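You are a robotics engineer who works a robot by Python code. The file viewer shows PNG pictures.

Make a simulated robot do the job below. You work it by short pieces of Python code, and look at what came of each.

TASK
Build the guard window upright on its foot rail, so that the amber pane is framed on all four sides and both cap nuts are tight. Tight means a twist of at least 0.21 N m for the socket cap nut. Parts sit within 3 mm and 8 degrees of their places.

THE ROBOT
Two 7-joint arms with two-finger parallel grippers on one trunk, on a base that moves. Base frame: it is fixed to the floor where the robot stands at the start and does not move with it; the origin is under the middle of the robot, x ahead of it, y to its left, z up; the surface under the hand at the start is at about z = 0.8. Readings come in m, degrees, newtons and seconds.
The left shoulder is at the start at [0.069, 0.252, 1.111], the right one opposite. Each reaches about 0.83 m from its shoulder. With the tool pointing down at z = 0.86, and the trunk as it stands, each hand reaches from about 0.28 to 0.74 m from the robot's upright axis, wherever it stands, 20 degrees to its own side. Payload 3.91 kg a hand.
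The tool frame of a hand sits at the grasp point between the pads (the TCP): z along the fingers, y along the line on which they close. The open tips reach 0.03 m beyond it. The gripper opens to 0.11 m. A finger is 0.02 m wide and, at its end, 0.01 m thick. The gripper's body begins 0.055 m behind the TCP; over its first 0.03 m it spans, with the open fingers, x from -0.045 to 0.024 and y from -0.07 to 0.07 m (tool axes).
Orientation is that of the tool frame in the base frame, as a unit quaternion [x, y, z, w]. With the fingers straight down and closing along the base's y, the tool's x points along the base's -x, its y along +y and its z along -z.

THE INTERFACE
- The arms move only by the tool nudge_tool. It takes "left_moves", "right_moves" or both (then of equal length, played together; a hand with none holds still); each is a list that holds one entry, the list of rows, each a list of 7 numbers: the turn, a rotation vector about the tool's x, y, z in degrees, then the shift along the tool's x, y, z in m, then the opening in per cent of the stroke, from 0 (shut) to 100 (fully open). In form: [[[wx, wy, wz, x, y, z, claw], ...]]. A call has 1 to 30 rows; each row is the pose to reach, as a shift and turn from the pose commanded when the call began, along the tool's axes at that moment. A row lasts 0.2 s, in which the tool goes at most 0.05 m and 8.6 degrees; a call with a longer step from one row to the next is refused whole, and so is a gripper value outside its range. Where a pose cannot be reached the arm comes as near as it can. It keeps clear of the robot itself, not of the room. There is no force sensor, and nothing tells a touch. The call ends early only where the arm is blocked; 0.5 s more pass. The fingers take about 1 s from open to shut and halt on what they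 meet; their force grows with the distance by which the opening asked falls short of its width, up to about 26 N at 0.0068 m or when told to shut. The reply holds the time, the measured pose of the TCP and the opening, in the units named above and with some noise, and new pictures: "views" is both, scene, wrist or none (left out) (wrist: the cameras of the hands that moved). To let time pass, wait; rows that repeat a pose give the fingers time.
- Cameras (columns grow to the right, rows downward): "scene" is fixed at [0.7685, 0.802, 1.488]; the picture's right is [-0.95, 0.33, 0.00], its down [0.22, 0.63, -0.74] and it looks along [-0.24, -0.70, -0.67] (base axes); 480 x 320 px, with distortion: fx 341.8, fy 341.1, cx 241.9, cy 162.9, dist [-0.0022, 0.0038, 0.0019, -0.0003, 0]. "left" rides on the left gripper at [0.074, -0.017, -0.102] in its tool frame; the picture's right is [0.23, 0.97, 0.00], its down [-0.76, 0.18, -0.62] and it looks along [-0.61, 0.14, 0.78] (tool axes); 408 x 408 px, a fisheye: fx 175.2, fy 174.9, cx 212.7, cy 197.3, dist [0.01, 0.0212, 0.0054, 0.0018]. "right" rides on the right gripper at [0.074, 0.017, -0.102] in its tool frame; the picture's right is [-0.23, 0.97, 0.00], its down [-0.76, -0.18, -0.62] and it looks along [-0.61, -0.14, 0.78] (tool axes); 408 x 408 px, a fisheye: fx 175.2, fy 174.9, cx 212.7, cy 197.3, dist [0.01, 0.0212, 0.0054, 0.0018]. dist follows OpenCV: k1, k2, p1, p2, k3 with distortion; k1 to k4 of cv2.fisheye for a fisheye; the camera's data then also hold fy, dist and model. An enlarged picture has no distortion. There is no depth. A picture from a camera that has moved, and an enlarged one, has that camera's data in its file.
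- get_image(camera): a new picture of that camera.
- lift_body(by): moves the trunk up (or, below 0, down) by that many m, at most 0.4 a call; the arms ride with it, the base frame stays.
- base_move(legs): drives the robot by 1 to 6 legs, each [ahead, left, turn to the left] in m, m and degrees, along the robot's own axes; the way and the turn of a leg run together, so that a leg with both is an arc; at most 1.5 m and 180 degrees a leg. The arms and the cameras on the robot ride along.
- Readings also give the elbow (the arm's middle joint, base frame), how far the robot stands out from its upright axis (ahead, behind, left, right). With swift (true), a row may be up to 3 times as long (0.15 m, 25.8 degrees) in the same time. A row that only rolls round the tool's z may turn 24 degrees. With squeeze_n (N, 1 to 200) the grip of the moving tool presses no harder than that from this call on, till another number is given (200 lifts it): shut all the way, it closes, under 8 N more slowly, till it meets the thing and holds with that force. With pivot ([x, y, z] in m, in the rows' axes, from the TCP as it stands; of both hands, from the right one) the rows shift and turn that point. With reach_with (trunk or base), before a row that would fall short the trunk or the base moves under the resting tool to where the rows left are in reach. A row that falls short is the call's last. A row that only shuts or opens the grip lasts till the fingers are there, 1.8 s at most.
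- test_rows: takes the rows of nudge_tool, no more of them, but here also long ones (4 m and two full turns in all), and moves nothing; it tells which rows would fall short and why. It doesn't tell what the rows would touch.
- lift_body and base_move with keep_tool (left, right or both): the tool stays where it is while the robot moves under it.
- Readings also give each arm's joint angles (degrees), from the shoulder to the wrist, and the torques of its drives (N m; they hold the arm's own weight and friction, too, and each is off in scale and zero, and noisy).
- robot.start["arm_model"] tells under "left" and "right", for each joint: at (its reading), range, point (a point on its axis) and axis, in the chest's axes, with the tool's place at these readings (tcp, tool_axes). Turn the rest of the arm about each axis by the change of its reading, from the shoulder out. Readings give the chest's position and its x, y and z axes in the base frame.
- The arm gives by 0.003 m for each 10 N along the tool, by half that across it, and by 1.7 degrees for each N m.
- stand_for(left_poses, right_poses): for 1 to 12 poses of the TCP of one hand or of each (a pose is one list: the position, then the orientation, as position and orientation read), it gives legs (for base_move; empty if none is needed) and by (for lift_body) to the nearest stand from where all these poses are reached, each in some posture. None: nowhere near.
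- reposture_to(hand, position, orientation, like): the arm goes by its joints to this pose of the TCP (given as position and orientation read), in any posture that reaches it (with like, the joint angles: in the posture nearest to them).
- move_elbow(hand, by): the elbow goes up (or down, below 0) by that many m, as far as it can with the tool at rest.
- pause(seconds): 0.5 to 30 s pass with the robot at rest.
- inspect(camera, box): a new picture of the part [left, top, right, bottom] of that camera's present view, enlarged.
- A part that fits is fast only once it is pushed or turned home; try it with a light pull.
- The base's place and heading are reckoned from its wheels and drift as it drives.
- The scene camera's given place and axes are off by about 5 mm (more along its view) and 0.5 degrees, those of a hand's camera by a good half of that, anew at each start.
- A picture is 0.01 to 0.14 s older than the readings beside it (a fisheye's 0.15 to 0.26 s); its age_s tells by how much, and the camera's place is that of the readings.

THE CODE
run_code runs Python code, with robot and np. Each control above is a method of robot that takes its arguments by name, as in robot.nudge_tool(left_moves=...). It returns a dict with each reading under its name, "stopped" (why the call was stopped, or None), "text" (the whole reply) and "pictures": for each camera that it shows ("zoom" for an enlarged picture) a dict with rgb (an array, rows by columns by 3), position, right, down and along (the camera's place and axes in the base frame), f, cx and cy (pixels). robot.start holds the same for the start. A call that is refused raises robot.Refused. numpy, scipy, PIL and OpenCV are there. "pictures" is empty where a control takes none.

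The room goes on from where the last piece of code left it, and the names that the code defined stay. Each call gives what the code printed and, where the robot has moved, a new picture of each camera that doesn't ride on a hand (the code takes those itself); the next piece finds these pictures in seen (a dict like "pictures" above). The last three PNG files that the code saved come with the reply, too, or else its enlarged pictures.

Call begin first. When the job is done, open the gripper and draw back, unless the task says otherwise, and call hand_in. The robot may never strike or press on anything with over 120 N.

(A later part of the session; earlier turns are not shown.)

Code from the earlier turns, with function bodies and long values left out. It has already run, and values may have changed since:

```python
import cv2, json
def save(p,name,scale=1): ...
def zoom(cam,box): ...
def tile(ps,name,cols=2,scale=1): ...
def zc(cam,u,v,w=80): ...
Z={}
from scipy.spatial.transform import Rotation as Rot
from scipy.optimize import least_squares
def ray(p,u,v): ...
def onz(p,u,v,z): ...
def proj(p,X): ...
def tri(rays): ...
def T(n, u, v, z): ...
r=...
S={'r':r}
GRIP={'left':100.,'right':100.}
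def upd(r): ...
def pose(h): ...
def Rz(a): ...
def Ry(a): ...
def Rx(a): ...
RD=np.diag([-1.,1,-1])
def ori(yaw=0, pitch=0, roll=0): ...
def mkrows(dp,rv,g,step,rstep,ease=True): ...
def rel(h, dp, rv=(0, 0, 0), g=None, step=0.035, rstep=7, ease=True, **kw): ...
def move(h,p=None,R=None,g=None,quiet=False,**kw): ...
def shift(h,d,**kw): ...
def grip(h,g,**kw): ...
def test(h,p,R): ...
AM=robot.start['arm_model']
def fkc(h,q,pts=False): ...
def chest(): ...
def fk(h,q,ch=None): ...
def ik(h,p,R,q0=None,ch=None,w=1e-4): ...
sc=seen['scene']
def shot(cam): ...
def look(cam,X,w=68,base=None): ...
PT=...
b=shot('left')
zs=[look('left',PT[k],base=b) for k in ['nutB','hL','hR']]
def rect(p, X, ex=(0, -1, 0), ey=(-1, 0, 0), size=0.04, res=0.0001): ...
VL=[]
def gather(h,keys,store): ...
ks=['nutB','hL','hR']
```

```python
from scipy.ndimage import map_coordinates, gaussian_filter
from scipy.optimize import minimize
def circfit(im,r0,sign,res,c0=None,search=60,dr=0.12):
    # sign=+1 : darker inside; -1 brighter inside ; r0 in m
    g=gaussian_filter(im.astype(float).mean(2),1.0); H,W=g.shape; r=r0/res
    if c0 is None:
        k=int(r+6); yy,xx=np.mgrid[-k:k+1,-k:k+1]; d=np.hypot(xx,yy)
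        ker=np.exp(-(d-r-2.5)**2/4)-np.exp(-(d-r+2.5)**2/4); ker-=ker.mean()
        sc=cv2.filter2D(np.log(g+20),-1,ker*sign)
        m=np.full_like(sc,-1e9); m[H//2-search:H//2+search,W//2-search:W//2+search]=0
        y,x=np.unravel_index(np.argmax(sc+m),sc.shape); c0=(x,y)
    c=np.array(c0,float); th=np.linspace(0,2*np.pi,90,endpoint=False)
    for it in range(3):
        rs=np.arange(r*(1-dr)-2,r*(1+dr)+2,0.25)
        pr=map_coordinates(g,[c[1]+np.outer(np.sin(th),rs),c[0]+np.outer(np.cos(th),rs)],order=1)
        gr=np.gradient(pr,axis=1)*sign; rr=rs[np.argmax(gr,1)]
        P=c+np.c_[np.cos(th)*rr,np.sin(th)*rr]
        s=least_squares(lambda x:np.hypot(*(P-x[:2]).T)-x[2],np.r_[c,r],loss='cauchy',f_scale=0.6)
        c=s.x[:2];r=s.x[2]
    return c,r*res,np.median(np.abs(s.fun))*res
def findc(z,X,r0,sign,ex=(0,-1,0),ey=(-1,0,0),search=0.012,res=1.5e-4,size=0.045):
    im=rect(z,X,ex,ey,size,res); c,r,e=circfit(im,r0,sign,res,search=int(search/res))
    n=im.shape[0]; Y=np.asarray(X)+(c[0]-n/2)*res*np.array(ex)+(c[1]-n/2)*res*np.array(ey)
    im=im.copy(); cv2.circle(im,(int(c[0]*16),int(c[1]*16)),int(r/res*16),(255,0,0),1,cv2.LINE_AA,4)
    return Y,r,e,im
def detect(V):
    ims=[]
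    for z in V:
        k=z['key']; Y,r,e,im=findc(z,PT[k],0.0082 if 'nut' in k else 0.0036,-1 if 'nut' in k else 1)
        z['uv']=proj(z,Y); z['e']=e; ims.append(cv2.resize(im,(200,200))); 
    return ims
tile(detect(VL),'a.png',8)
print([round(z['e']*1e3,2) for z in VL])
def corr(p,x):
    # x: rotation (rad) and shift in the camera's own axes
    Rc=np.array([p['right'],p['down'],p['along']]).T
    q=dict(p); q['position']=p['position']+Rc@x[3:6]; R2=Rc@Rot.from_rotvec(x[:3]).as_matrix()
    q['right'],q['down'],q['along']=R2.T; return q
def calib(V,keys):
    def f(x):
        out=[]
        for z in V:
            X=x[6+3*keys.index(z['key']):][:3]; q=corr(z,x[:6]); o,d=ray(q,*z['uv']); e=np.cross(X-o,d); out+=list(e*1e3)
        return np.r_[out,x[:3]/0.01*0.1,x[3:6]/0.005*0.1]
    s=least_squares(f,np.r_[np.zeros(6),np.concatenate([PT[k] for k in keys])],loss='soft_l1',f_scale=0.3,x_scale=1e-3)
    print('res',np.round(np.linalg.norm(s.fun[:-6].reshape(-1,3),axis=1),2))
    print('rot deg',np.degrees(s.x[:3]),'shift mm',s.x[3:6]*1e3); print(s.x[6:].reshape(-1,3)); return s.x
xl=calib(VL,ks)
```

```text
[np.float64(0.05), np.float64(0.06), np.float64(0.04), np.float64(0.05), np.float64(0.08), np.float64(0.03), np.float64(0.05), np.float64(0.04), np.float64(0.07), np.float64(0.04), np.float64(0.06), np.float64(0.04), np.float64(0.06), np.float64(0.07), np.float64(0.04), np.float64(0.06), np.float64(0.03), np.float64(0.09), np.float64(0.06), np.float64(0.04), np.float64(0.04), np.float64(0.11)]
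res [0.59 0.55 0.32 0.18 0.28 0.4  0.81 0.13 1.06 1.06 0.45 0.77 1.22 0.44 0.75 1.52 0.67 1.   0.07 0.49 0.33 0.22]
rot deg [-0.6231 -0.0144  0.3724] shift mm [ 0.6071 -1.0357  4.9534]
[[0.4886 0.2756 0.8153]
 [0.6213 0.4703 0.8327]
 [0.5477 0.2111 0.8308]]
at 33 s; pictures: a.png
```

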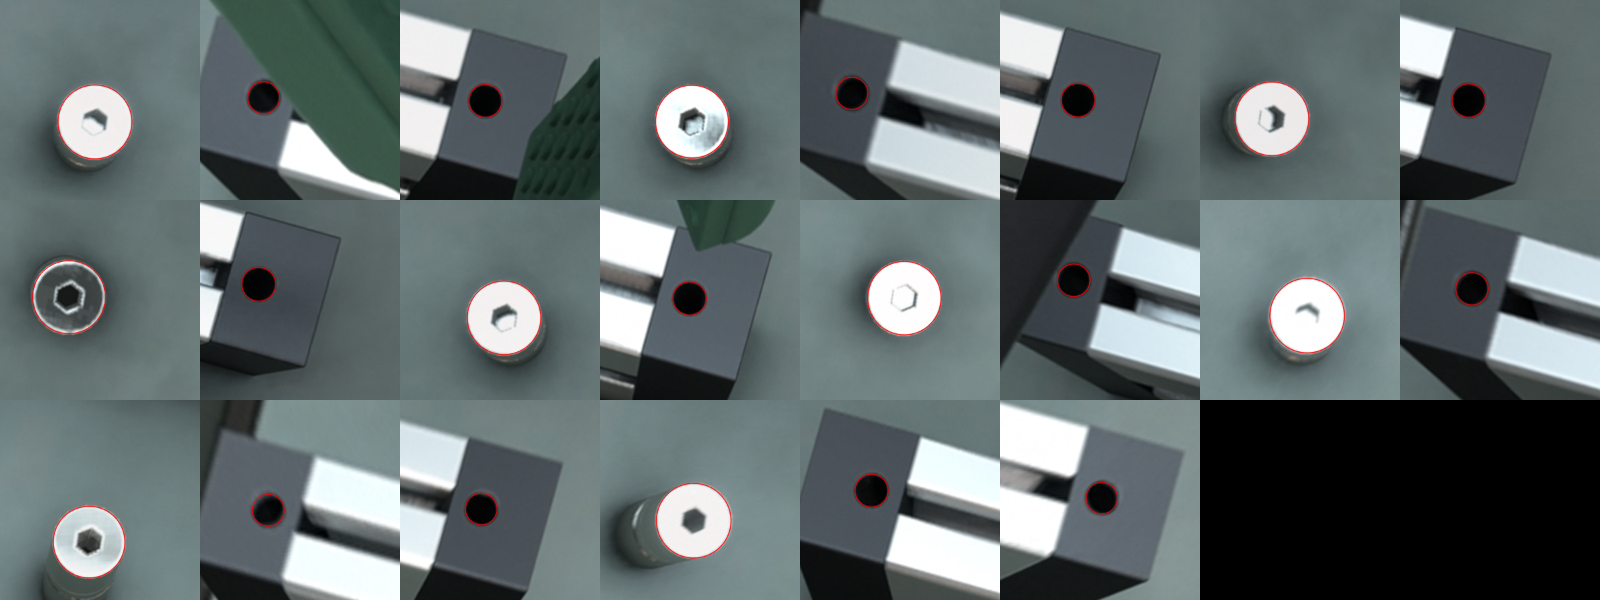

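```python
def calib2(V,keys,mode):
    n=len(keys)
    def f(x):
        out=[]
        e_=x[6+3*n:]
        for z in V:
            X=x[6+3*keys.index(z['key']):][:3]; q=corr(z,x[:6])
            if mode=='f':
                q['f']=q['f']*(1+e_[0]); q['fy']=z['f']*(1+e_[1])
            o,d=ray(q,*z['uv']); e=np.cross(X-o,d); out+=list(e*1e3)
        return np.r_[out,x[:3]/0.01*0.1,x[3:6]/0.005*0.1]
    s=least_squares(f,np.r_[np.zeros(6),np.concatenate([PT[k] for k in keys]),0,0],x_scale=1e-3)
    print('res',np.round(np.linalg.norm(s.fun[:-6].reshape(-1,3),axis=1),2))
    print('rot deg',np.degrees(s.x[:3]),'shift mm',s.x[3:6]*1e3); print(s.x[6:]); return s.x
calib2(VL,ks,'f')
for z in VL:
    k=z['key'];X=xl[6+3*ks.index(k):][:3];q=corr(z,xl[:6]);Y=onz(q,*z['uv'],X[2])
    Rh=z['hand'][1]
    print(k,z['hand'][0],np.round((Y-X)[:2]*1e3,2),Rh.T@(z['position']-z['hand'][0]),Rh.T@z['along'])
```

```text
res [0.52 0.83 0.2  0.24 0.59 0.38 0.94 0.34 0.89 0.75 0.48 0.91 0.87 0.44 0.4  1.32 0.72 0.83 0.11 0.61 0.52 0.32]
rot deg [-0.4208  0.1023  0.3506] shift mm [ 0.1228 -0.1384  4.3726]
[0.4886 0.2754 0.8148 0.6212 0.4703 0.8326 0.5479 0.211  0.8303 0.0055 0.0002]
nutB [0.4996 0.3006 0.9502] [ 0.  -0.6] [ 0.0736 -0.0183 -0.1013] [-0.6071  0.1398  0.7822]
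hL [0.4996 0.3006 0.9502] [-0.36 -0.69] [ 0.0736 -0.0183 -0.1013] [-0.6071  0.1398  0.7822]
hR [0.4996 0.3006 0.9502] [-0.09 -0.32] [ 0.0736 -0.0183 -0.1013] [-0.6071  0.1398  0.7822]
nutB [0.518  0.2478 0.9198] [-0.01  0.19] [ 0.073  -0.0157 -0.1017] [-0.6052  0.1397  0.7838]
hL [0.518  0.2478 0.9198] [0.37 0.11] [ 0.073  -0.0157 -0.1017] [-0.6052  0.1397  0.7838]
hR [0.518  0.2478 0.9198] [0.07 0.4 ] [ 0.073  -0.0157 -0.1017] [-0.6052  0.1397  0.7838]
nutB [0.5233 0.2722 0.9295] [-0.75  0.33] [ 0.0744 -0.0189 -0.1032] [-0.6063  0.1411  0.7826]
hR [0.5233 0.2722 0.9295] [-0.13 -0.03] [ 0.0744 -0.0189 -0.1032] [-0.6063  0.1411  0.7826]
nutB [0.4995 0.2201 0.931 ] [ 1.   -0.38] [ 0.0731 -0.0171 -0.1007] [-0.6066  0.1416  0.7824]
hR [0.4995 0.2201 0.931 ] [1.06 0.13] [ 0.0731 -0.0171 -0.1007] [-0.6066  0.1416  0.7824]
nutB [0.4989 0.28   0.9497] [-0.44  0.1 ] [ 0.0743 -0.0188 -0.1017] [-0.6061  0.1416  0.7826]
hR [0.4989 0.28   0.9497] [-0.87  0.02] [ 0.0743 -0.0188 -0.1017] [-0.6061  0.1416  0.7826]
nutB [0.5208 0.3589 0.9302] [0.36 1.17] [ 0.0731 -0.0169 -0.1007] [-0.606   0.1399  0.783 ]
hL [0.5208 0.3589 0.9302] [-0.29 -0.58] [ 0.0731 -0.0169 -0.1007] [-0.606   0.1399  0.783 ]
nutB [0.5191 0.3602 0.949 ] [0.47 0.59] [ 0.0733 -0.0179 -0.1031] [-0.6083  0.1424  0.7809]
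hL [0.5191 0.3602 0.949 ] [0.83 2.14] [ 0.0733 -0.0179 -0.1031] [-0.6083  0.1424  0.7809]
nutB [0.4798 0.3009 0.9314] [-0.57 -0.44] [ 0.0741 -0.0186 -0.1019] [-0.6078  0.1422  0.7812]
hL [0.4798 0.3009 0.9314] [-1.21  0.36] [ 0.0741 -0.0186 -0.1019] [-0.6078  0.1422  0.7812]
hR [0.4798 0.3009 0.9314] [-0.1  -0.01] [ 0.0741 -0.0186 -0.1019] [-0.6078  0.1422  0.7812]
nutB [0.5308 0.4188 0.9303] [ 0.12 -0.61] [ 0.0738 -0.0181 -0.1024] [-0.6052  0.1418  0.7834]
hL [0.5308 0.4188 0.9303] [ 0.43 -0.07] [ 0.0738 -0.0181 -0.1024] [-0.6052  0.1418  0.7834]
hR [0.5308 0.4188 0.9303] [ 0.2 -0.3] [ 0.0738 -0.0181 -0.1024] [-0.6052  0.1418  0.7834]
at 33 s; pictures: none, as the robot has not moved
```

```python
def nominal(h):
    s=-1 if h=='left' else 1
    al=np.array([-0.6066,-s*0.141,0.7824]);al/=np.linalg.norm(al)
    rt=np.array([-s*0.2275,0.9738,0]);rt-=al*(al@rt);rt/=np.linalg.norm(rt)
    return np.array([0.074,s*0.0175,-0.102]),np.array([rt,np.cross(al,rt),al]).T
def viaTCP(z,useR=True):
    p,R=z['hand'];c,C=nominal(z['cam']);q=dict(z)
    if not useR: R=np.array([z['right'],z['down'],z['along']]).T@C.T
    q['position']=p+R@c;q['right'],q['down'],q['along']=(R@C).T;return q
x=calib([viaTCP(z) for z in VL],ks)
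x=calib([viaTCP(z,False) for z in VL],ks)
for k in range(3):
    r=robot.get_image(camera='left'); print(r['text'], r['pictures']['left']['position'],r['pictures']['left']['along'])
```

```text
res [0.2  0.22 0.28 1.91 0.92 1.71 0.44 0.44 0.03 0.35 0.54 0.54 0.51 0.25 0.27 0.86 0.23 0.5  0.14 0.34 0.68 0.29]
rot deg [-0.2609 -0.1888  0.4151] shift mm [ 0.7194 -0.0175  6.4766]
[[0.4888 0.2759 0.8149]
 [0.6222 0.4701 0.8312]
 [0.5478 0.2113 0.83  ]]
res [0.32 0.24 0.2  1.81 0.89 1.73 0.29 0.36 0.11 0.3  0.96 0.92 0.59 0.4  0.35 1.05 0.18 1.12 0.21 0.71 0.54 0.32]
rot deg [-0.0954 -0.0906  0.4319] shift mm [0.2815 1.2677 5.8179]
[[0.4888 0.2757 0.8155]
 [0.6223 0.4704 0.8316]
 [0.548  0.2111 0.8306]]
taken [0.4384 0.4245 1.018 ] [ 0.7461 -0.0507 -0.664 ]
taken [0.4384 0.4245 1.018 ] [ 0.7461 -0.0507 -0.664 ]
taken [0.4384 0.4245 1.018 ] [ 0.7461 -0.0507 -0.664 ]
at 33 s; pictures: none, as the robot has not moved
```

```python
tg=[([0.50,0.30,0.95],ori(-15)),([0.52,0.25,0.92],ori(-15)),([0.52,0.27,0.93],ori(-70)),([0.50,0.22,0.93],ori(-115)),([0.50,0.28,0.95],ori(20)),([0.52,0.36,0.93],ori(60)),([0.52,0.36,0.95],ori(30,25)),([0.48,0.30,0.93],ori(-15,35)),([0.53,0.42,0.93],ori(-15,10))]
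ms=[];
for z in VL:
    if not ms or np.any(ms[-1][0]!=z['hand'][0]): ms.append(z['hand'])
    z['i']=len(ms)-1
m=(np.array([0.4112,0.3528,1.0777]),Rot.from_quat([0,1,-0.001,0]).as_matrix())
c=(m[0].copy(),RD.copy());cs=[]
for (p,R),mm in zip(tg,ms):
    dp=m[1].T@(np.array(p)-m[0]);dR=m[1].T@R
    c=(c[0]+c[1]@dp,c[1]@dR);cs.append(c);m=mm
    print((m[0]-c[0])*1e3,Rot.from_matrix(m[1]@c[1].T).as_rotvec(degrees=True))
def viaP(z,p,R):
    c,C=nominal(z['cam']);q=dict(z);q['position']=p+R@c;q['right'],q['down'],q['along']=(R@C).T;return q
print('cmd');x=calib([viaP(z,*cs[z['i']]) for z in VL],ks)
print('cmd pos, camR');x=calib([viaP(z,cs[z['i']][0],np.array([z['right'],z['down'],z['along']]).T@nominal('left')[1].T) for z in VL],ks)
def avg(z):
    q=viaTCP(z,False);q['position']=(q['position']+z['position'])/2;return q
print('avg');x=calib([avg(z) for z in VL],ks)
```

```text
[-0.4     0.3445  0.3053] [0.1427 0.1974 0.0534]
[-2.4565 -1.7615 -0.0911] [ 0.0975 -0.1436  0.1069]
[ 0.7766  0.4249 -0.5482] [-0.3812 -0.2274  0.3113]
[0.5583 0.4001 0.7056] [ 0.0312 -0.236  -0.0108]
[-0.6086  0.3896  0.4404] [-0.1216 -0.0303 -0.0875]
[ 0.3241 -0.7841  0.4816] [ 0.2752  0.1992 -0.0859]
[-0.5054 -0.678  -0.51  ] [-0.0423  0.0962  0.362 ]
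[-0.3578 -0.0402  1.0004] [-0.1952  0.002   0.1339]
[ 0.164  -1.1267  0.8931] [-0.0633 -0.1953  0.1574]
cmd
res [0.64 0.16 0.82 0.87 0.47 1.26 0.68 0.33 0.49 0.25 0.44 0.26 1.04 0.63 0.52 0.92 0.14 0.59 0.22 0.23 0.13 0.25]
rot deg [-0.1757  0.0019 -0.0807] shift mm [ 1.6286 -0.833   6.3897]
[[0.4886 0.2764 0.813 ]
 [0.6218 0.4724 0.8285]
 [0.5483 0.2122 0.8281]]
cmd pos, camR
res [0.61 0.49 0.55 0.99 1.05 1.16 0.37 0.35 0.18 0.26 0.33 0.54 0.17 0.12 0.66 0.81 0.38 0.71 0.21 0.12 0.06 0.09]
rot deg [-0.1749 -0.0777  0.0844] shift mm [ 1.2577 -0.2198  5.6991]
[[0.4886 0.276  0.814 ]
 [0.622  0.4723 0.8292]
 [0.5484 0.2116 0.829 ]]
avg
res [0.37 0.29 0.18 0.56 0.41 0.47 0.27 0.19 0.53 0.7  0.74 0.78 0.79 0.2  0.38 1.1  0.26 1.03 0.1  0.92 0.58 0.5 ]
rot deg [-0.1777 -0.0761  0.371 ] shift mm [0.6497 0.9708 5.2935]
[[0.4887 0.2755 0.8152]
 [0.6219 0.4705 0.8318]
 [0.548  0.2109 0.8306]]
at 33 s; pictures: none, as the robot has not moved
```

```python
CMD={'left':(cs[-1][0]+np.array([-0.0002,-0.0003,0.0002]),cs[-1][1]),'right':(np.array([0.4329,-0.0028,1.1451]),RD.copy())}
def rel(h,dp,rv=(0,0,0),g=None,step=0.035,rstep=7,ease=True,**kw):
    dp=np.array(dp,float);rv=np.array(rv,float)
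    if g is not None: GRIP[h]=float(g)
    s=mkrows(dp,rv,g,step,rstep,ease)
    Rc=np.eye(3);pc=np.zeros(3);p0,R0=CMD[h]
    for i in range(0,len(s),30):
        rows=[]
        for t in s[i:i+30]:
            Rt=Rot.from_rotvec(rv*t,degrees=True).as_matrix();pt=dp*t
            rows.append([float(x) for x in np.r_[Rot.from_matrix(Rc.T@Rt).as_rotvec(degrees=True),Rc.T@(pt-pc),GRIP[h]]])
        r=upd(robot.nudge_tool(**{h+'_moves':[rows]},**kw))
        Rc,pc=Rt,pt
        CMD[h]=(p0+R0@pc,R0@Rc)
        if r.get('stopped'):
            print(r['text']); CMD[h]=pose(h); break
    return r
def report(h):
    p1,R1=pose(h);p,R=CMD[h];r=S['r']
    print(h,'cmd',p,'meas-cmd mm',np.round((p1-p)*1000,1),'deg',np.round(Rot.from_matrix(R1@R.T).as_rotvec(degrees=True),2),'w',r[h+'_gripper_width'],'q',r[h+'_joint angles'])
def move(h,p=None,R=None,g=None,quiet=False,**kw):
    p0,R0=CMD[h]
    p=p0 if p is None else np.array(p,float); R=R0 if R is None else R
    r=rel(h,R0.T@(p-p0),Rot.from_matrix(R0.T@R).as_rotvec(degrees=True),g,**kw)
    if not quiet or np.linalg.norm(pose(h)[0]-p)>0.003: report(h)
    if r.get('stopped'): raise RuntimeError('stopped')
    return r
def shift(h,d,**kw): return move(h,CMD[h][0]+np.array(d,float),**kw)
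def test(h,p,R):
    p0,R0=CMD[h]
    return robot.test_rows(**{h+'_moves':[[[float(x) for x in np.r_[Rot.from_matrix(R0.T@R).as_rotvec(degrees=True),R0.T@(np.array(p)-p0),GRIP[h]]]]]})['text']
def fuse(z,cmd):
    c,C=nominal(z['cam']);Rc=np.array([z['right'],z['down'],z['along']]).T@C.T
    Rs=Rot.from_matrix([Rc,z['hand'][1],cmd[1]]);ps=[z['position']-Rc@c,z['hand'][0],cmd[0]]
    ok=np.linalg.norm(cmd[0]-z['hand'][0])<0.003
    R=Rs.mean(weights=[1,1,0.5 if ok else 0]).as_matrix();p=np.average(ps,0,weights=[1,1,1 if ok else 0])
    q=viaP(z,p,R);q['tcp']=(p,R);return q
VL2=[fuse(z,(cs[z['i']][0]+np.array([-0.0002,-0.0003,0.0002]),cs[z['i']][1])) for z in VL]
xl=calib(VL2,ks)
for i,k in enumerate(ks): PT[k]=xl[6+3*i:][:3]
CAL={'left':xl[:6],'right':np.zeros(6),'scene':np.zeros(6)}
def prep(z,cam,cal=True):
    z['cam']=cam
    if cam!='scene':
        z['hand']=pose(cam); z=fuse(z,CMD[cam])
    z['raw']={k:z[k] for k in('position','right','down','along')}
    return corr(z,CAL[cam]) if cal else z
def shot(cam): return prep(robot.get_image(camera=cam)['pictures'][cam],cam)
def look(cam,X,w=68,base=None):
    p=base or shot(cam); u,v=proj(p,X)
    W,H=(480,320) if cam=='scene' else (408,408)
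    if cam=='scene': w=max(w,80)
    h=w*2/3 if cam=='scene' else w
    l=int(round(np.clip(u-w/2,0,W-w)));t=int(round(np.clip(v-h/2,0,H-h)))
    return prep(zoom(cam,[l,t,l+w,t+int(round(h))]),cam)
def gather(h,keys,store):
    upd(robot.pause(seconds=0.5))
    b=shot(h)
    for k in keys:
        u,v=proj(b,PT[k])
        if v<225 and np.hypot(u-212,v-197)<175:
            z=look(h,PT[k],base=b);z['key']=k;store.append(z)
move('left',[0.42,0.55,1.05],ori(-15))
VR=[]
for p,R in [([0.47,0.15,1.0],ori(0)),([0.50,0.20,0.93],ori(20)),([0.50,0.24,0.93],ori(60)),([0.49,0.24,0.94],ori(100)),([0.50,0.22,0.93],ori(50,25)),([0.48,0.20,0.93],ori(10,20)),([0.48,0.18,0.94],ori(-25)),([0.47,0.17,0.94],ori(-60)),([0.45,0.15,0.95],ori(30,10))]:
    t=test('right',p,R)
    if 'every row' not in t: print(t); continue
    move('right',p,R); gather('right',ks,VR)
tile(detect(VR),'a.png',8)
```

```text
res [0.29 0.16 0.23 0.28 0.29 0.27 0.36 0.09 0.29 0.52 0.53 0.61 0.29 0.2  0.42 0.58 0.24 0.44 0.09 0.34 0.44 0.26]
rot deg [-0.3621 -0.0698  0.2168] shift mm [ 1.0774 -0.6442  5.7966]
[[0.4887 0.2758 0.8143]
 [0.6217 0.4711 0.8308]
 [0.5481 0.2113 0.8296]]
left cmd [0.42 0.55 1.05] meas-cmd mm [-0.3 -0.7 -0.3] deg [-0.14 -0.21 -0.06] w 0.1102 q [22.2, 108.5, 11.8, 94.7, 108.7, -92.6, -6.9]
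right cmd [0.47 0.15 1.  ] meas-cmd mm [-1.7 -1.1 -0.3] deg [0.   0.11 0.11] w 0.11 q [127.2, -13.5, -86.0, 65.0, -83.5, 95.3, -100.9]
right hand would fall short: row 1 (row 1: the arm would meet the robot's body; short by 0.091 m and 20.0 degrees; no clear posture reaches the last pose from here; it does with the base 0.071 m ahead and 0.071 to the left; it does with the tool turned by [14.0, -6.0, 0.0] degrees about the base axes; with reach_with the robot looks for a place from which the rows are in reach)
right hand would fall short: row 1 (row 1: the arm would meet the robot's body; short by 0.118 m and 60.0 degrees; no clear posture reaches the last pose from here; it does with the base 0.071 m ahead and 0.071 to the left; it does with the tool turned by [26.0, -15.0, 0.0] degrees about the base axes; with reach_with the robot looks for a place from which the rows are in reach)
right hand would fall short: row 1 (row 1: the arm would meet the robot's body; short by 0.11 m and 100.0 degrees; no clear posture reaches the last pose from here; it does with the base 0.071 m ahead and 0.071 to the left; it does with the tool turned by [25.0, -17.0, 0.0] degrees about the base axes; with reach_with the robot looks for a place from which the rows are in reach)
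right cmd [0.5  0.22 0.93] meas-cmd mm [-2.   0.2 -0.3] deg [ 0.1  -0.05 -0.07] w 0.11 q [117.0, -13.7, -89.1, 70.3, -107.0, 70.1, -143.5]
right hand would fall short: row 1 (row 1: the arm would meet the robot's body; short by 0.015 m and 20.0 degrees; no clear posture reaches the last pose from here; it does with the base 0.071 m ahead and 0.071 to the left; it does with the tool turned by [8.0, 12.0, 4.0] degrees about the base axes; with reach_with the robot looks for a place from which the rows are in reach)
right hand would fall short: row 1 (row 1: the arm would meet the robot's body; short by 0.036 m and 61.0 degrees; no clear posture reaches the last pose from here; it does with the base 0.071 m ahead and 0.071 to the left; it does with the tool turned by [14.0, 5.0, 0.0] degrees about the base axes; with reach_with the robot looks for a place from which the rows are in reach)
right hand would fall short: row 1 (row 1: the arm would meet the robot's body; short by 0.043 m and 82.0 degrees; no clear posture reaches the last pose from here; it does with the base 0.1 m ahead and 0.0 to the left; it does with the tool turned by [13.0, 7.0, 0.0] degrees about the base axes; with reach_with the robot looks for a place from which the rows are in reach)
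right cmd [0.45 0.15 0.95] meas-cmd mm [-0.5  1.8 -1.1] deg [-0.19  0.1  -0.24] w 0.11 q [120.5, -8.7, -87.0, 81.6, -97.4, 88.1, -119.6]
at 43 s; pictures: scene, a.png
```

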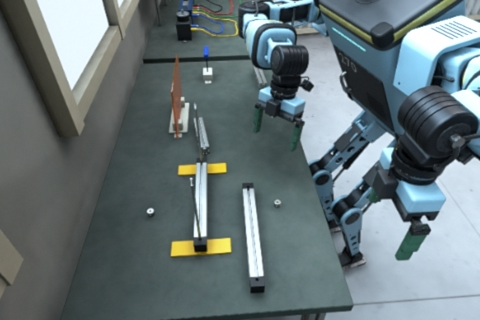

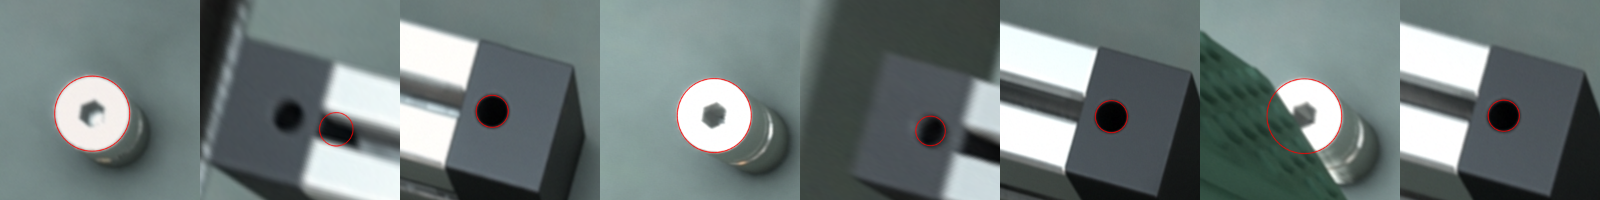

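```python
VR=[z for i,z in enumerate(VR) if i not in(1,4)]
n0=len(VR)
for p,R in [([0.49,0.17,0.94],ori(70,25)),([0.50,0.10,0.93],ori(60,35)),([0.47,0.08,0.93],ori(20,20)),([0.47,0.06,0.93],ori(-20,0)),([0.45,0.08,0.96],Rx(20)@ori(-50,0)),([0.47,0.13,0.94],Rx(25)@ori(-85,0)),([0.50,0.2,0.92],Rx(30)@ori(-40,0)),([0.50,0.2,0.92],Rx(30)@ori(10,10))]:
    t=test('right',p,R)
    if 'every row' not in t: print(t[:120]); continue
    move('right',p,R); gather('right',['nutB','hR'],VR)
tile(detect(VR),'a.png',8)
```

```text
right cmd [0.49 0.17 0.94] meas-cmd mm [-0.6  0.6  0.2] deg [ 0.08  0.1  -0.09] w 0.11 q [115.4, -2.6, -85.5, 81.6, -100.5, 69.8, -165.0]
right cmd [0.5  0.1  0.93] meas-cmd mm [-0.8  0.6 -0.7] deg [-0.15  0.1   0.12] w 0.11 q [111.3, 13.1, -85.4, 100.2, -113.5, 63.1, -150.2]
right cmd [0.47 0.08 0.93] meas-cmd mm [-1.1  0.6 -0.3] deg [ 0.    0.12 -0.23] w 0.11 q [114.8, 4.8, -85.8, 99.5, -112.7, 88.9, -105.9]
right cmd [0.47 0.06 0.93] meas-cmd mm [-1.8  0.6 -1.1] deg [-0.07  0.25 -0.15] w 0.11 q [111.7, 2.5, -79.4, 86.5, -98.0, 99.8, -77.2]
right cmd [0.45 0.08 0.96] meas-cmd mm [-2.2  0.1 -0.1] deg [-0.05 -0.   -0.11] w 0.11 q [105.9, 8.6, -70.2, 98.1, -99.5, 89.1, -44.2]
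right cmd [0.47 0.13 0.94] meas-cmd mm [-0.4  0.4 -0.9] deg [-0.06  0.05 -0.09] w 0.11 q [101.0, 1.6, -68.4, 88.0, -105.1, 85.0, -14.9]
right cmd [0.5  0.2  0.92] meas-cmd mm [-0.5 -2.2 -0.3] deg [-0.15 -0.02  0.05] w 0.11 q [102.8, -8.1, -72.1, 69.9, -103.7, 73.8, -67.3]
right cmd [0.5  0.2  0.92] meas-cmd mm [-0.5  0.7  0.3] deg [-0.15  0.15 -0.02] w 0.11 q [106.1, -4.8, -79.8, 78.5, -110.4, 65.6, -105.5]
at 64 s; pictures: scene, a.png
```

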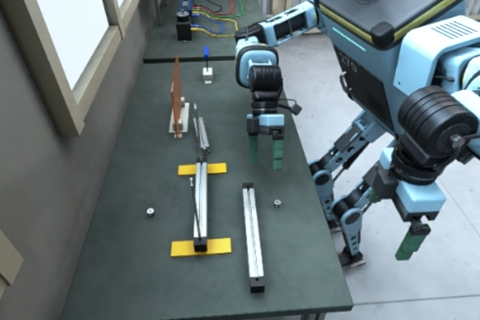

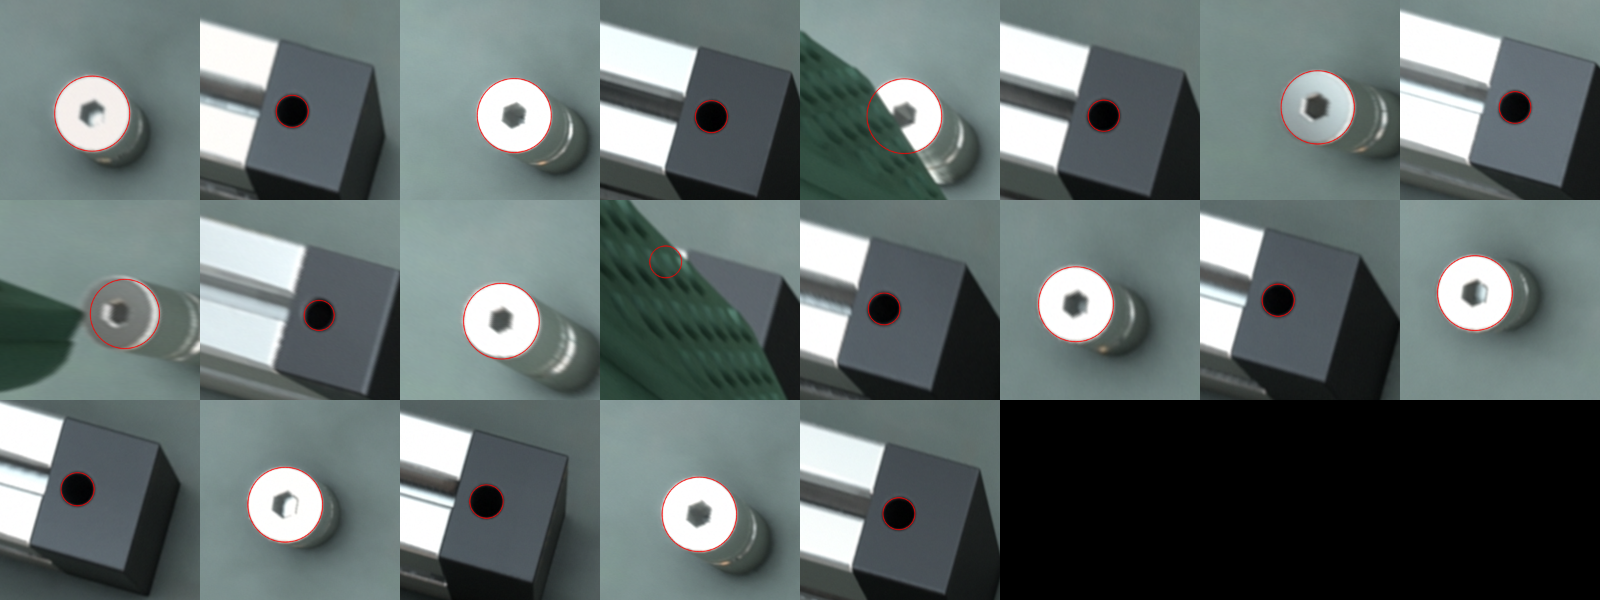

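```python
off=np.array([-0.0011,0.0003,-0.0004])
CMD['right']=(CMD['right'][0]+off,CMD['right'][1])
VR2=[dict(z,position=z['position']+off/3) for i,z in enumerate(VR) if i not in(8,11)]
def calibJ(V,keys):
    def f(x):
        out=[]
        for z in V:
            X=x[12+3*keys.index(z['key']):][:3]; q=corr(z,x[:6] if z['cam']=='left' else x[6:12]); o,d=ray(q,*z['uv']); out+=list(np.cross(X-o,d)*1e3)
        return np.r_[out,x[:3]/0.005*0.3,x[3:6]/0.004*0.3,x[6:9]/0.005*0.3,x[9:12]/0.004*0.3]
    s=least_squares(f,np.r_[np.zeros(12),np.concatenate([PT[k] for k in keys])],x_scale=1e-3)
    print('res',np.round(np.linalg.norm(s.fun[:-12].reshape(-1,3),axis=1),2))
    for o in(0,6): print('rot deg',np.degrees(s.x[o:o+3]),'shift mm',s.x[o+3:o+6]*1e3)
    print(s.x[12:].reshape(-1,3))
    C=np.linalg.inv(s.jac.T@s.jac)*0.3**2; print('sd',np.sqrt(np.diag(C))*1e3); return s.x
xj=calibJ(VL2+VR2,ks)
CAL['left']=xj[:6];CAL['right']=xj[6:12]
for i,k in enumerate(ks): PT[k]=xj[12+3*i:][:3]
print(np.linalg.norm(PT['hL']-PT['hR']))
move('right',[0.47,0.0,1.0],ori(-15,15))
upd(robot.pause(seconds=0.5))
b=shot('right');save(b,'a.png',2)
```

```text
res [0.29 0.21 0.25 0.31 0.31 0.35 0.41 0.04 0.27 0.37 0.71 0.62 0.4  0.24 0.34 0.51 0.4  0.48 0.19 0.35 0.58 0.24 0.39 0.42 0.19 0.44 0.26 0.37 0.5  0.4  0.03
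 0.48 0.32 0.18 0.14 0.49 0.49 0.51 0.29 0.51 0.19]
rot deg [-0.2419 -0.0254  0.1634] shift mm [1.003  0.0124 5.942 ]
rot deg [-0.0533  0.0004  0.109 ] shift mm [-0.2725  2.2906  4.0538]
[[0.4889 0.2757 0.8146]
 [0.6216 0.4712 0.8308]
 [0.5482 0.2115 0.83  ]]
sd [2.9586 1.2089 0.9537 0.3035 0.6764 0.3402 1.9061 2.2628 1.1984 0.5953 0.5281 0.4533 0.0967 0.1201 0.2568 0.3957 0.3736 0.4738 0.144  0.1327 0.2605]
0.26985537801790604
right cmd [ 0.47 -0.    1.  ] meas-cmd mm [-0.8 -0.6  1.1] deg [-0.12 -0.05  0.03] w 0.11 q [124.5, 12.3, -84.1, 102.8, -97.5, 99.5, -76.0]
at 67 s; pictures: scene, a.png
```

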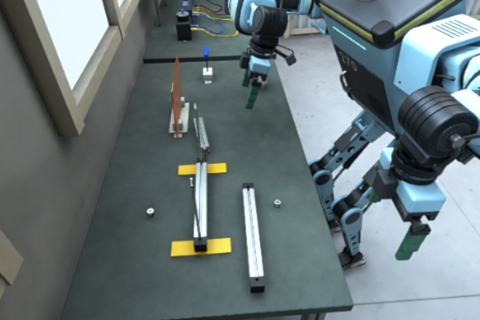

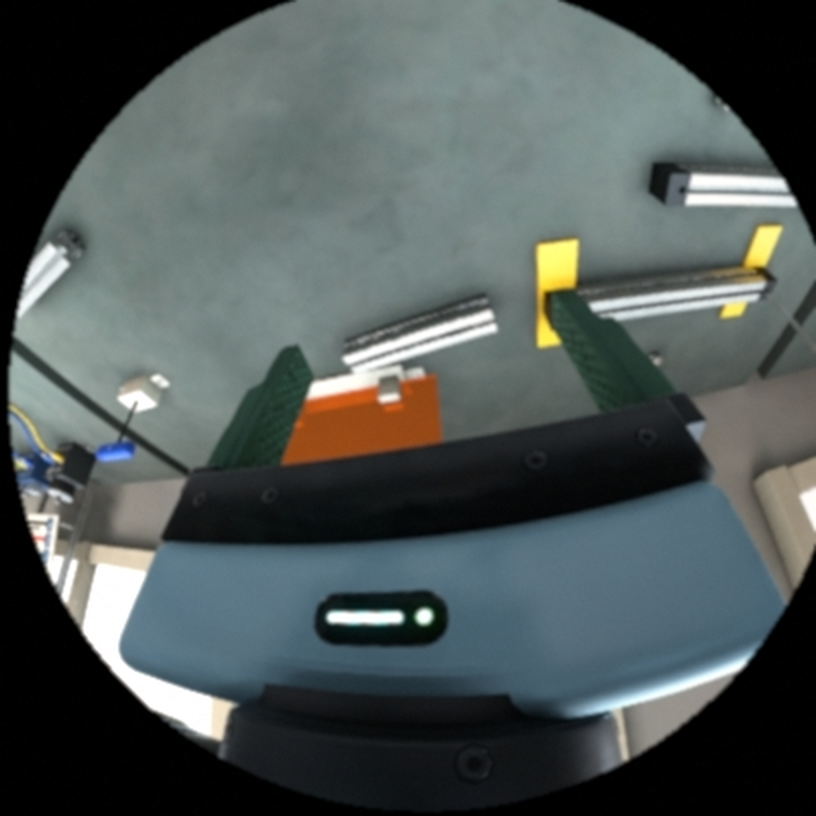

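```python
def grid(im,step=50,scale=1):
    im=np.ascontiguousarray(im).copy()
    if scale!=1: im=cv2.resize(im,None,fx=scale,fy=scale,interpolation=cv2.INTER_CUBIC)
    return im
b0=b
zA=look('right',[0.604,-0.075,0.83],w=110,base=b)
move('right',[0.46,-0.03,1.03],ori(-15,50))
upd(robot.pause(seconds=0.5))
b1=shot('right');save(b1,'a.png',2)
zP=look('right',[0.65,-0.2,0.9],w=150,base=b1)
zF=look('right',[0.64,0.075,0.93],w=150,base=b1)
tile([zP,zF],'b.png',2,2)
save({'rgb':rect(zA,[0.604,-0.075,0.83],size=(0.2,0.08),res=1.5e-4)},'c.png')
```

```text
right cmd [ 0.46 -0.03  1.03] meas-cmd mm [ 0.5 -0.8  0.5] deg [-0.06 -0.12  0.14] w 0.11 q [144.5, 10.2, -103.1, 122.2, -113.9, 98.9, -55.0]
at 70 s; pictures: scene, a.png, b.png, c.png
```

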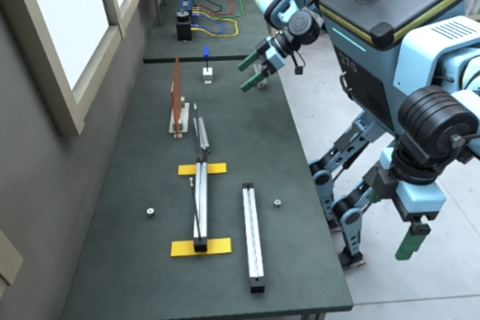

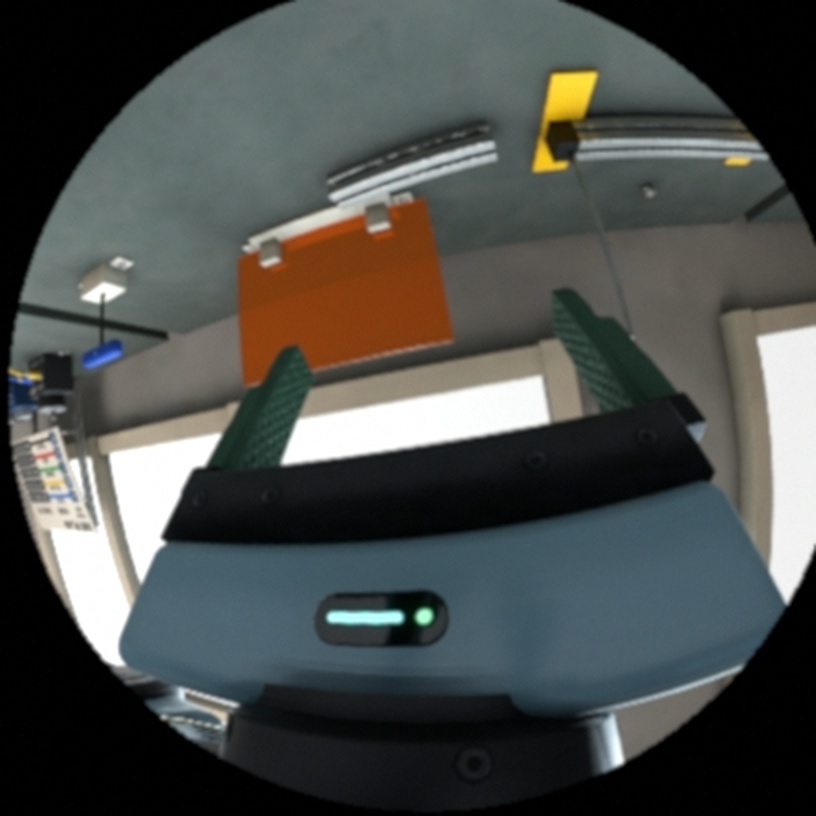

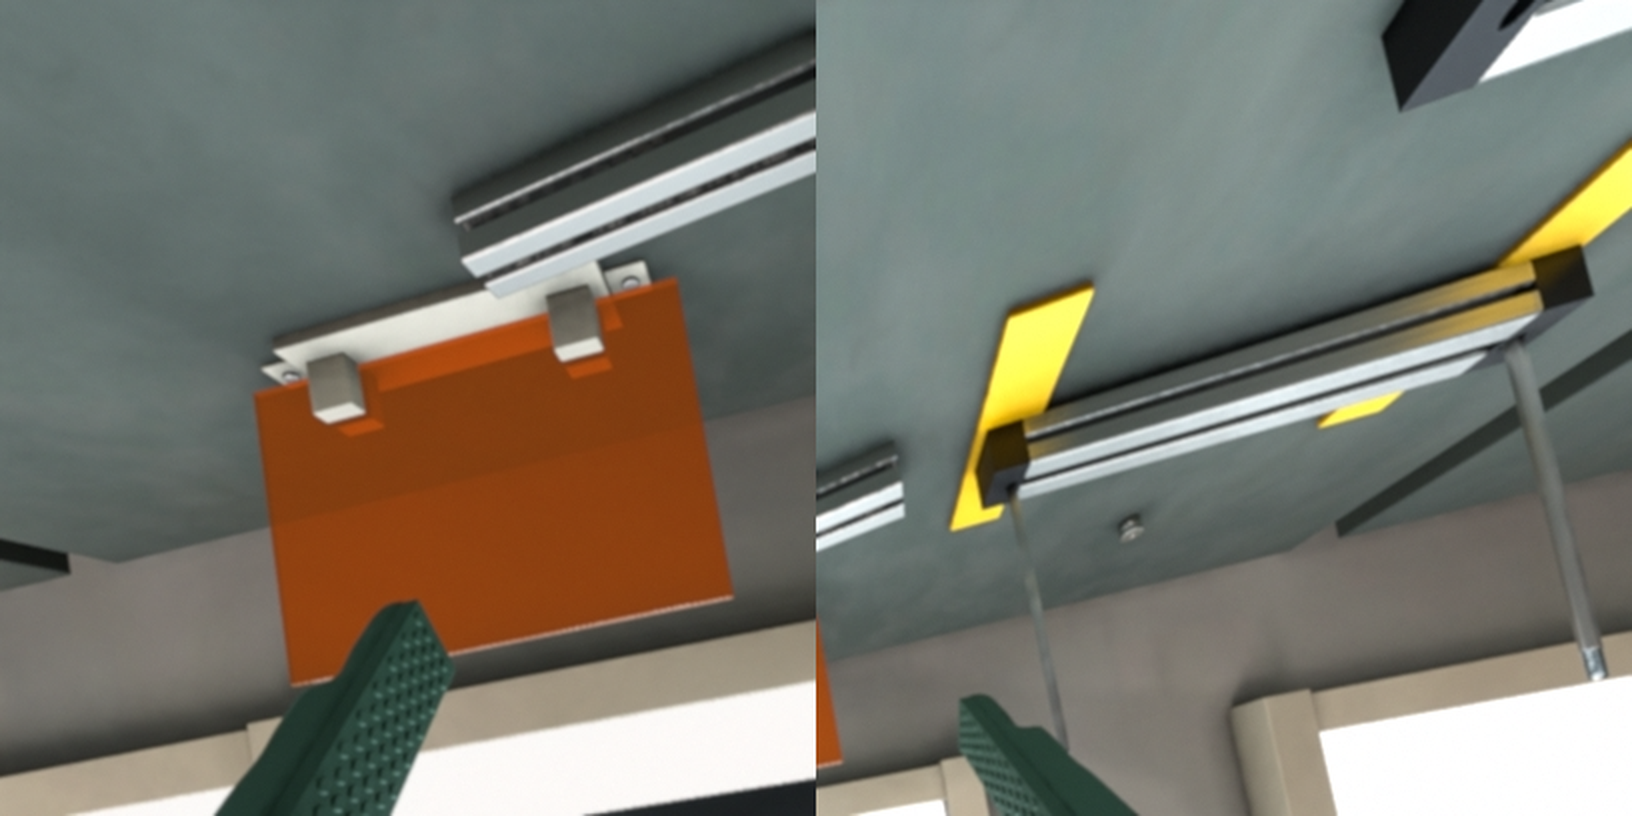

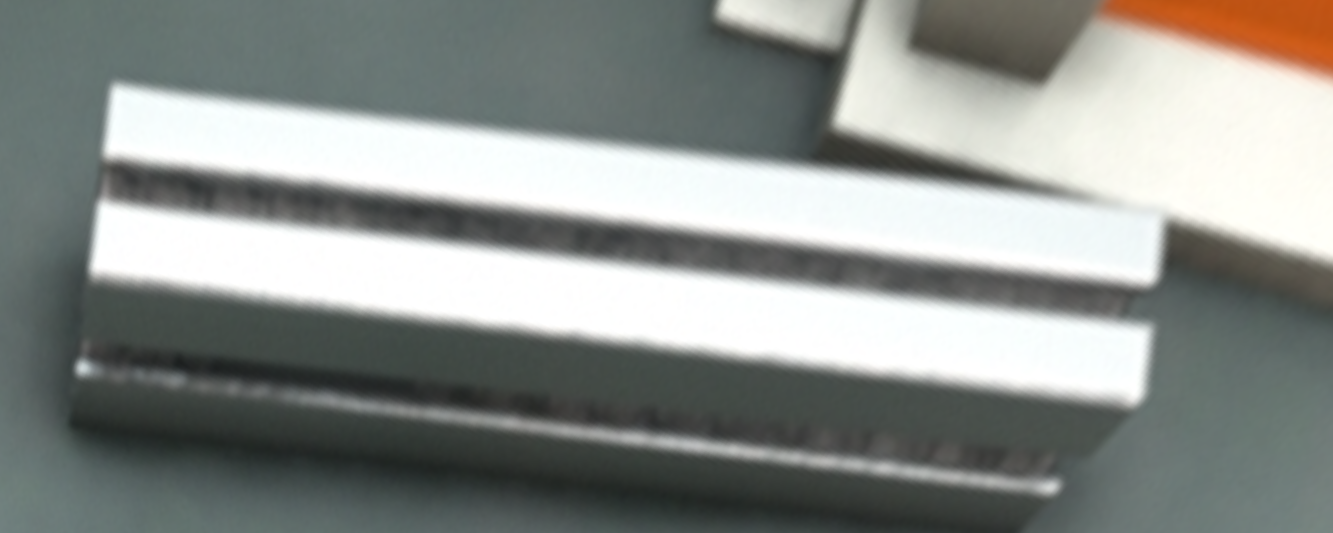

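```python
def Tz(n,u,v): return (Z[n],(u%720)/1.5-0.17,(v%480)/1.5-0.17)
known=[(Tz('nutB',1084,234),PT['nutB']),(Tz('topL',369,239),PT['hL']),(Tz('topR',1079,168),PT['hR']),
 (Tz('postA',267,573),[0.6117,-0.1498,0.83]),(Tz('postA',343,564),[0.5828,-0.1462,0.83]),(Tz('postA',407,827),[0.6021,0.0116,0.83])]
pairs=dict(rodLtip=(Tz('rodL',1046,576),(zF,(1598-816)/2,677/2)),paneTL=(Tz('paneT',311,832),(zP,733/2,599/2)),paneTR=(Tz('paneT',362,492),(zP,292/2,686/2)),paneBL=(Tz('paneB',1063,432),(zP,678/2,279/2)),
 nutA=(Tz('nutA',363,234),(zF,(1133-816)/2,533/2)),keyhole=(Tz('key',356,309),(b1,105/2,291/2)))
def f(x):
    out=[]
    for (z,u,v),X in known:
        o,d=ray(corr(z,x),u,v); out+=list(np.cross(np.array(X)-o,d)*1e3)
    for k,((z,u,v),(z2,u2,v2)) in pairs.items():
        out.append(tri([ray(corr(z,x),u,v),ray(z2,u2,v2)])[1][0]*1e3*(0.3 if k=='keyhole' else 1))
    return np.r_[out,x[:3]/0.008*0.4,x[3:5]/0.005*0.4,x[5]/0.01*0.4]
s=least_squares(f,np.zeros(6),x_scale=1e-3);print(np.round(s.fun,2),np.degrees(s.x[:3]),s.x[3:]*1e3)
CAL['scene']=s.x
for k,((z,u,v),(z2,u2,v2)) in pairs.items(): print(k,tri([ray(corr(z,s.x),u,v),ray(z2,u2,v2)]))
def T(n,u,v,z): 
    p,a,b=Tz(n,u,v); return onz(corr(p,CAL['scene']),a,b,z)
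print('nutA',T('nutA',363,234,0.8147))
print('rodL base',T('footL',350,718,0.836),'rodR base',T('footR',1084,717,0.836))
print('postB',[T('postB',*c,0.83) for c in [(1018,622),(1079,618),(1142,786),(1075,790)]])
print(tri([ray(corr(Z['footL'],s.x),*Tz('footL',409,692)[1:]),ray(zF,(1540-816)/2,312/2)]))
print(tri([ray(corr(Z['footR'],s.x),*Tz('footR',1134,728)[1:]),ray(zF,(1029-816)/2,461/2)]))
```

```text
[-0.23  0.2  -0.06 -0.   -0.24  0.12 -0.1   0.12 -0.08 -0.03 -0.04  0.07  0.05 -0.36  0.51  0.63  0.42 -0.67  0.02  0.57  0.33  0.11  0.63  0.82 -0.19  0.01
  0.21  0.02  0.07 -0.27] [-0.2181  0.0105  0.2429] [ 0.2565  0.9136 -6.7815]
rodLtip (array([0.7106, 0.3372, 1.0317]), [1.8208697671199444e-05, 1.820869767131814e-05])
paneTL (array([ 0.6779, -0.083 ,  0.9819]), [0.0005741543349968059, 0.0005741543349967407])
paneTR (array([ 0.6133, -0.3257,  0.9814]), [0.0003278835756319613, 0.00032788357563185447])
paneBL (array([ 0.684 , -0.0835,  0.8096]), [0.00010807997956738548, 0.00010807997956746472])
nutA (array([0.807 , 0.1969, 0.8152]), [0.000627361856367582, 0.000627361856367479])
keyhole (array([ 0.4829, -0.4509,  0.8327]), [0.0027254846613699447, 0.0027254846613700497])
nutA [0.8074 0.1957 0.8147]
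rodL base [0.7108 0.3378 0.836 ] rodR base [0.6416 0.0776 0.836 ]
postB [array([ 0.2834, -0.4541,  0.83  ]), array([ 0.2548, -0.4484,  0.83  ]), array([ 0.2873, -0.2908,  0.83  ]), array([ 0.3159, -0.2973,  0.83  ])]
(array([0.6948, 0.3345, 0.8358]), [0.00039370167388721344, 0.0003937016738872415])
(array([0.628 , 0.0862, 0.8351]), [0.0007091657662133147, 0.0007091657662132455])
at 70 s; pictures: none, as the robot has not moved
```

```python
TH=-14.9
N_=Rz(TH)@np.array([1.,0,0]);U_=Rz(TH)@np.array([0,1.,0]);Z_=np.array([0,0,1.])
def nuz(X): return np.array([X@N_,X@U_,X[2]])
def W(n,u,z): return n*N_+u*U_+z*Z_
move('right',[0.47,0.0,0.98],ori(-97),g=45)
upd(robot.pause(seconds=0.5))
p,R=CMD['right']
z=look('scene',p+[0,0,0.1],w=200)
im=rect(z,p+[0,0,0.1],ex=-R[:,1],ey=(0,0,-1),size=(0.24,0.34),res=4e-4)
for y in np.arange(-0.1,0.101,0.02):
    x=int(300+y/4e-4); cv2.line(im,(x,0),(x,850),(255,255,0) if abs(y)>1e-6 else (255,0,0),1)
save({'rgb':im},'a.png'); save(z,'b.png',2); save(shot('right'),'c.png',2)
```

```text
right cmd [0.47 0.   0.98] meas-cmd mm [ 0.1 -0.2  1.3] deg [ 0.09  0.08 -0.06] w 0.0494 q [127.8, 13.4, -90.8, 94.9, -81.1, 90.5, -1.4]
at 75 s; pictures: scene, a.png, b.png, c.png
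```

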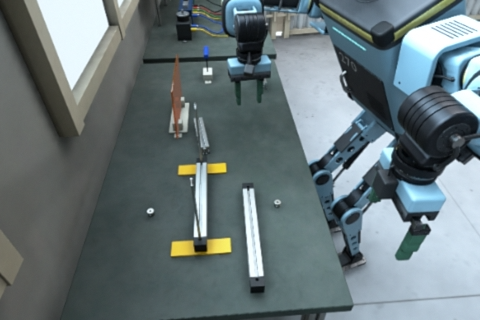

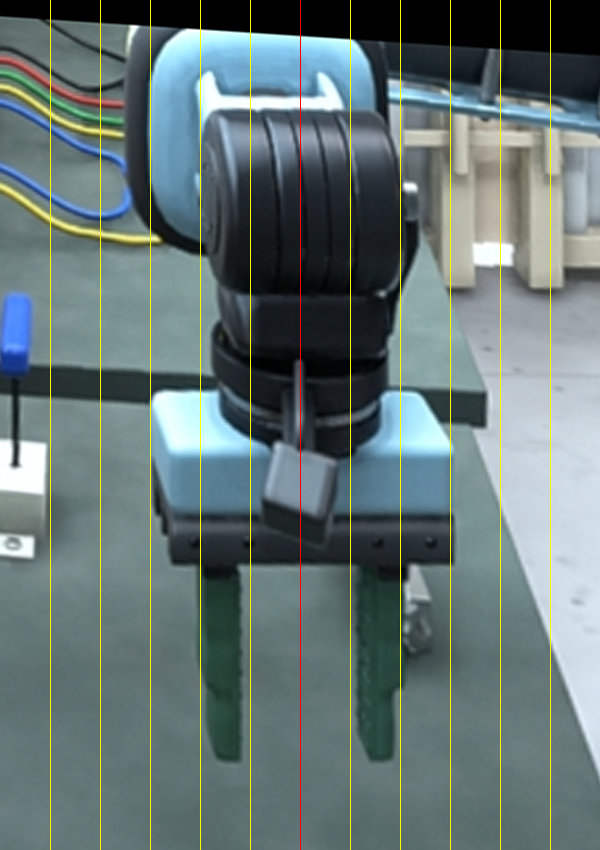

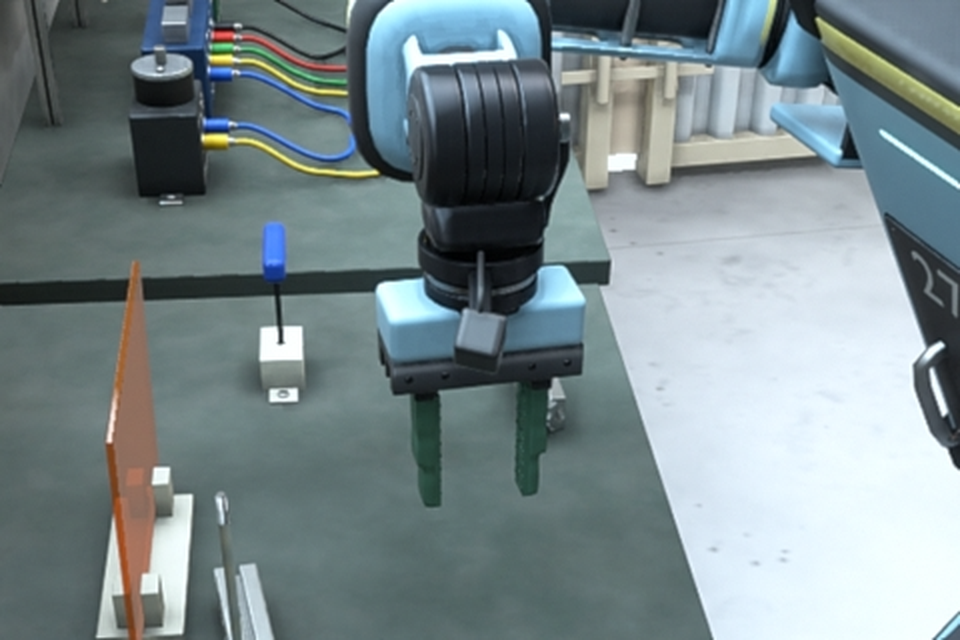

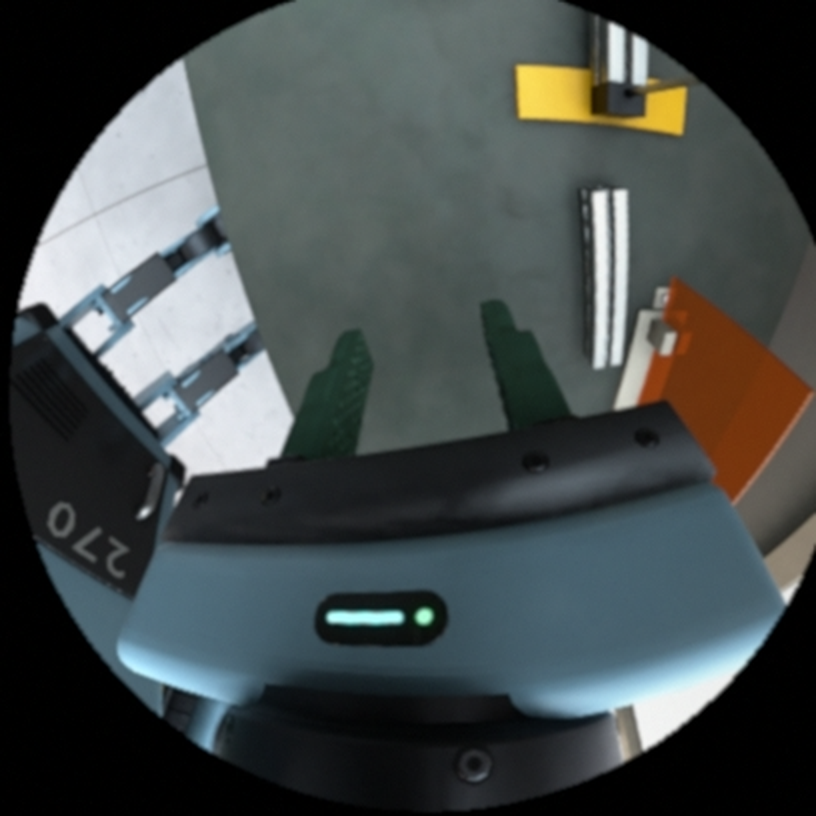

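```python
cA=np.array([0.6070,-0.0691,0.815]);aA=np.array([0.1225,0.9925,0])
gA=cA-aA*0.015; gA[2]=0.834
RA=ori(-97.04)
move('right',gA-0.03*N_+[0,0,0.10],RA,g=48)
upd(robot.pause(seconds=0.5))
z=look('right',cA+[0,0,0.015],w=170)
im=rect(z,cA+[0,0,0.015],ex=-aA,ey=np.cross(aA,Z_)*-1,size=(0.2,0.07),res=1.5e-4)
def box(im,w,h,res,col=(255,0,0)):
    H,Wd=im.shape[:2]; cv2.rectangle(im,(int(round(Wd/2-w/2/res)),int(round(H/2-h/2/res))),(int(round(Wd/2+w/2/res)),int(round(H/2+h/2/res))),col,1); return im
save({'rgb':box(im,0.16,0.03,1.5e-4)},'a.png'); save(shot('right'),'b.png',2); save(look('scene',gA+[0,0,0.1],w=160),'c.png',2)
```

```text
right cmd [ 0.5762 -0.0763  0.934 ] meas-cmd mm [-0.4 -1.2  0.6] deg [0.09 0.08 0.07] w 0.0526 q [122.4, 18.0, -93.5, 77.4, -86.0, 88.4, -23.8]
at 77 s; pictures: scene, a.png, b.png, c.png
```

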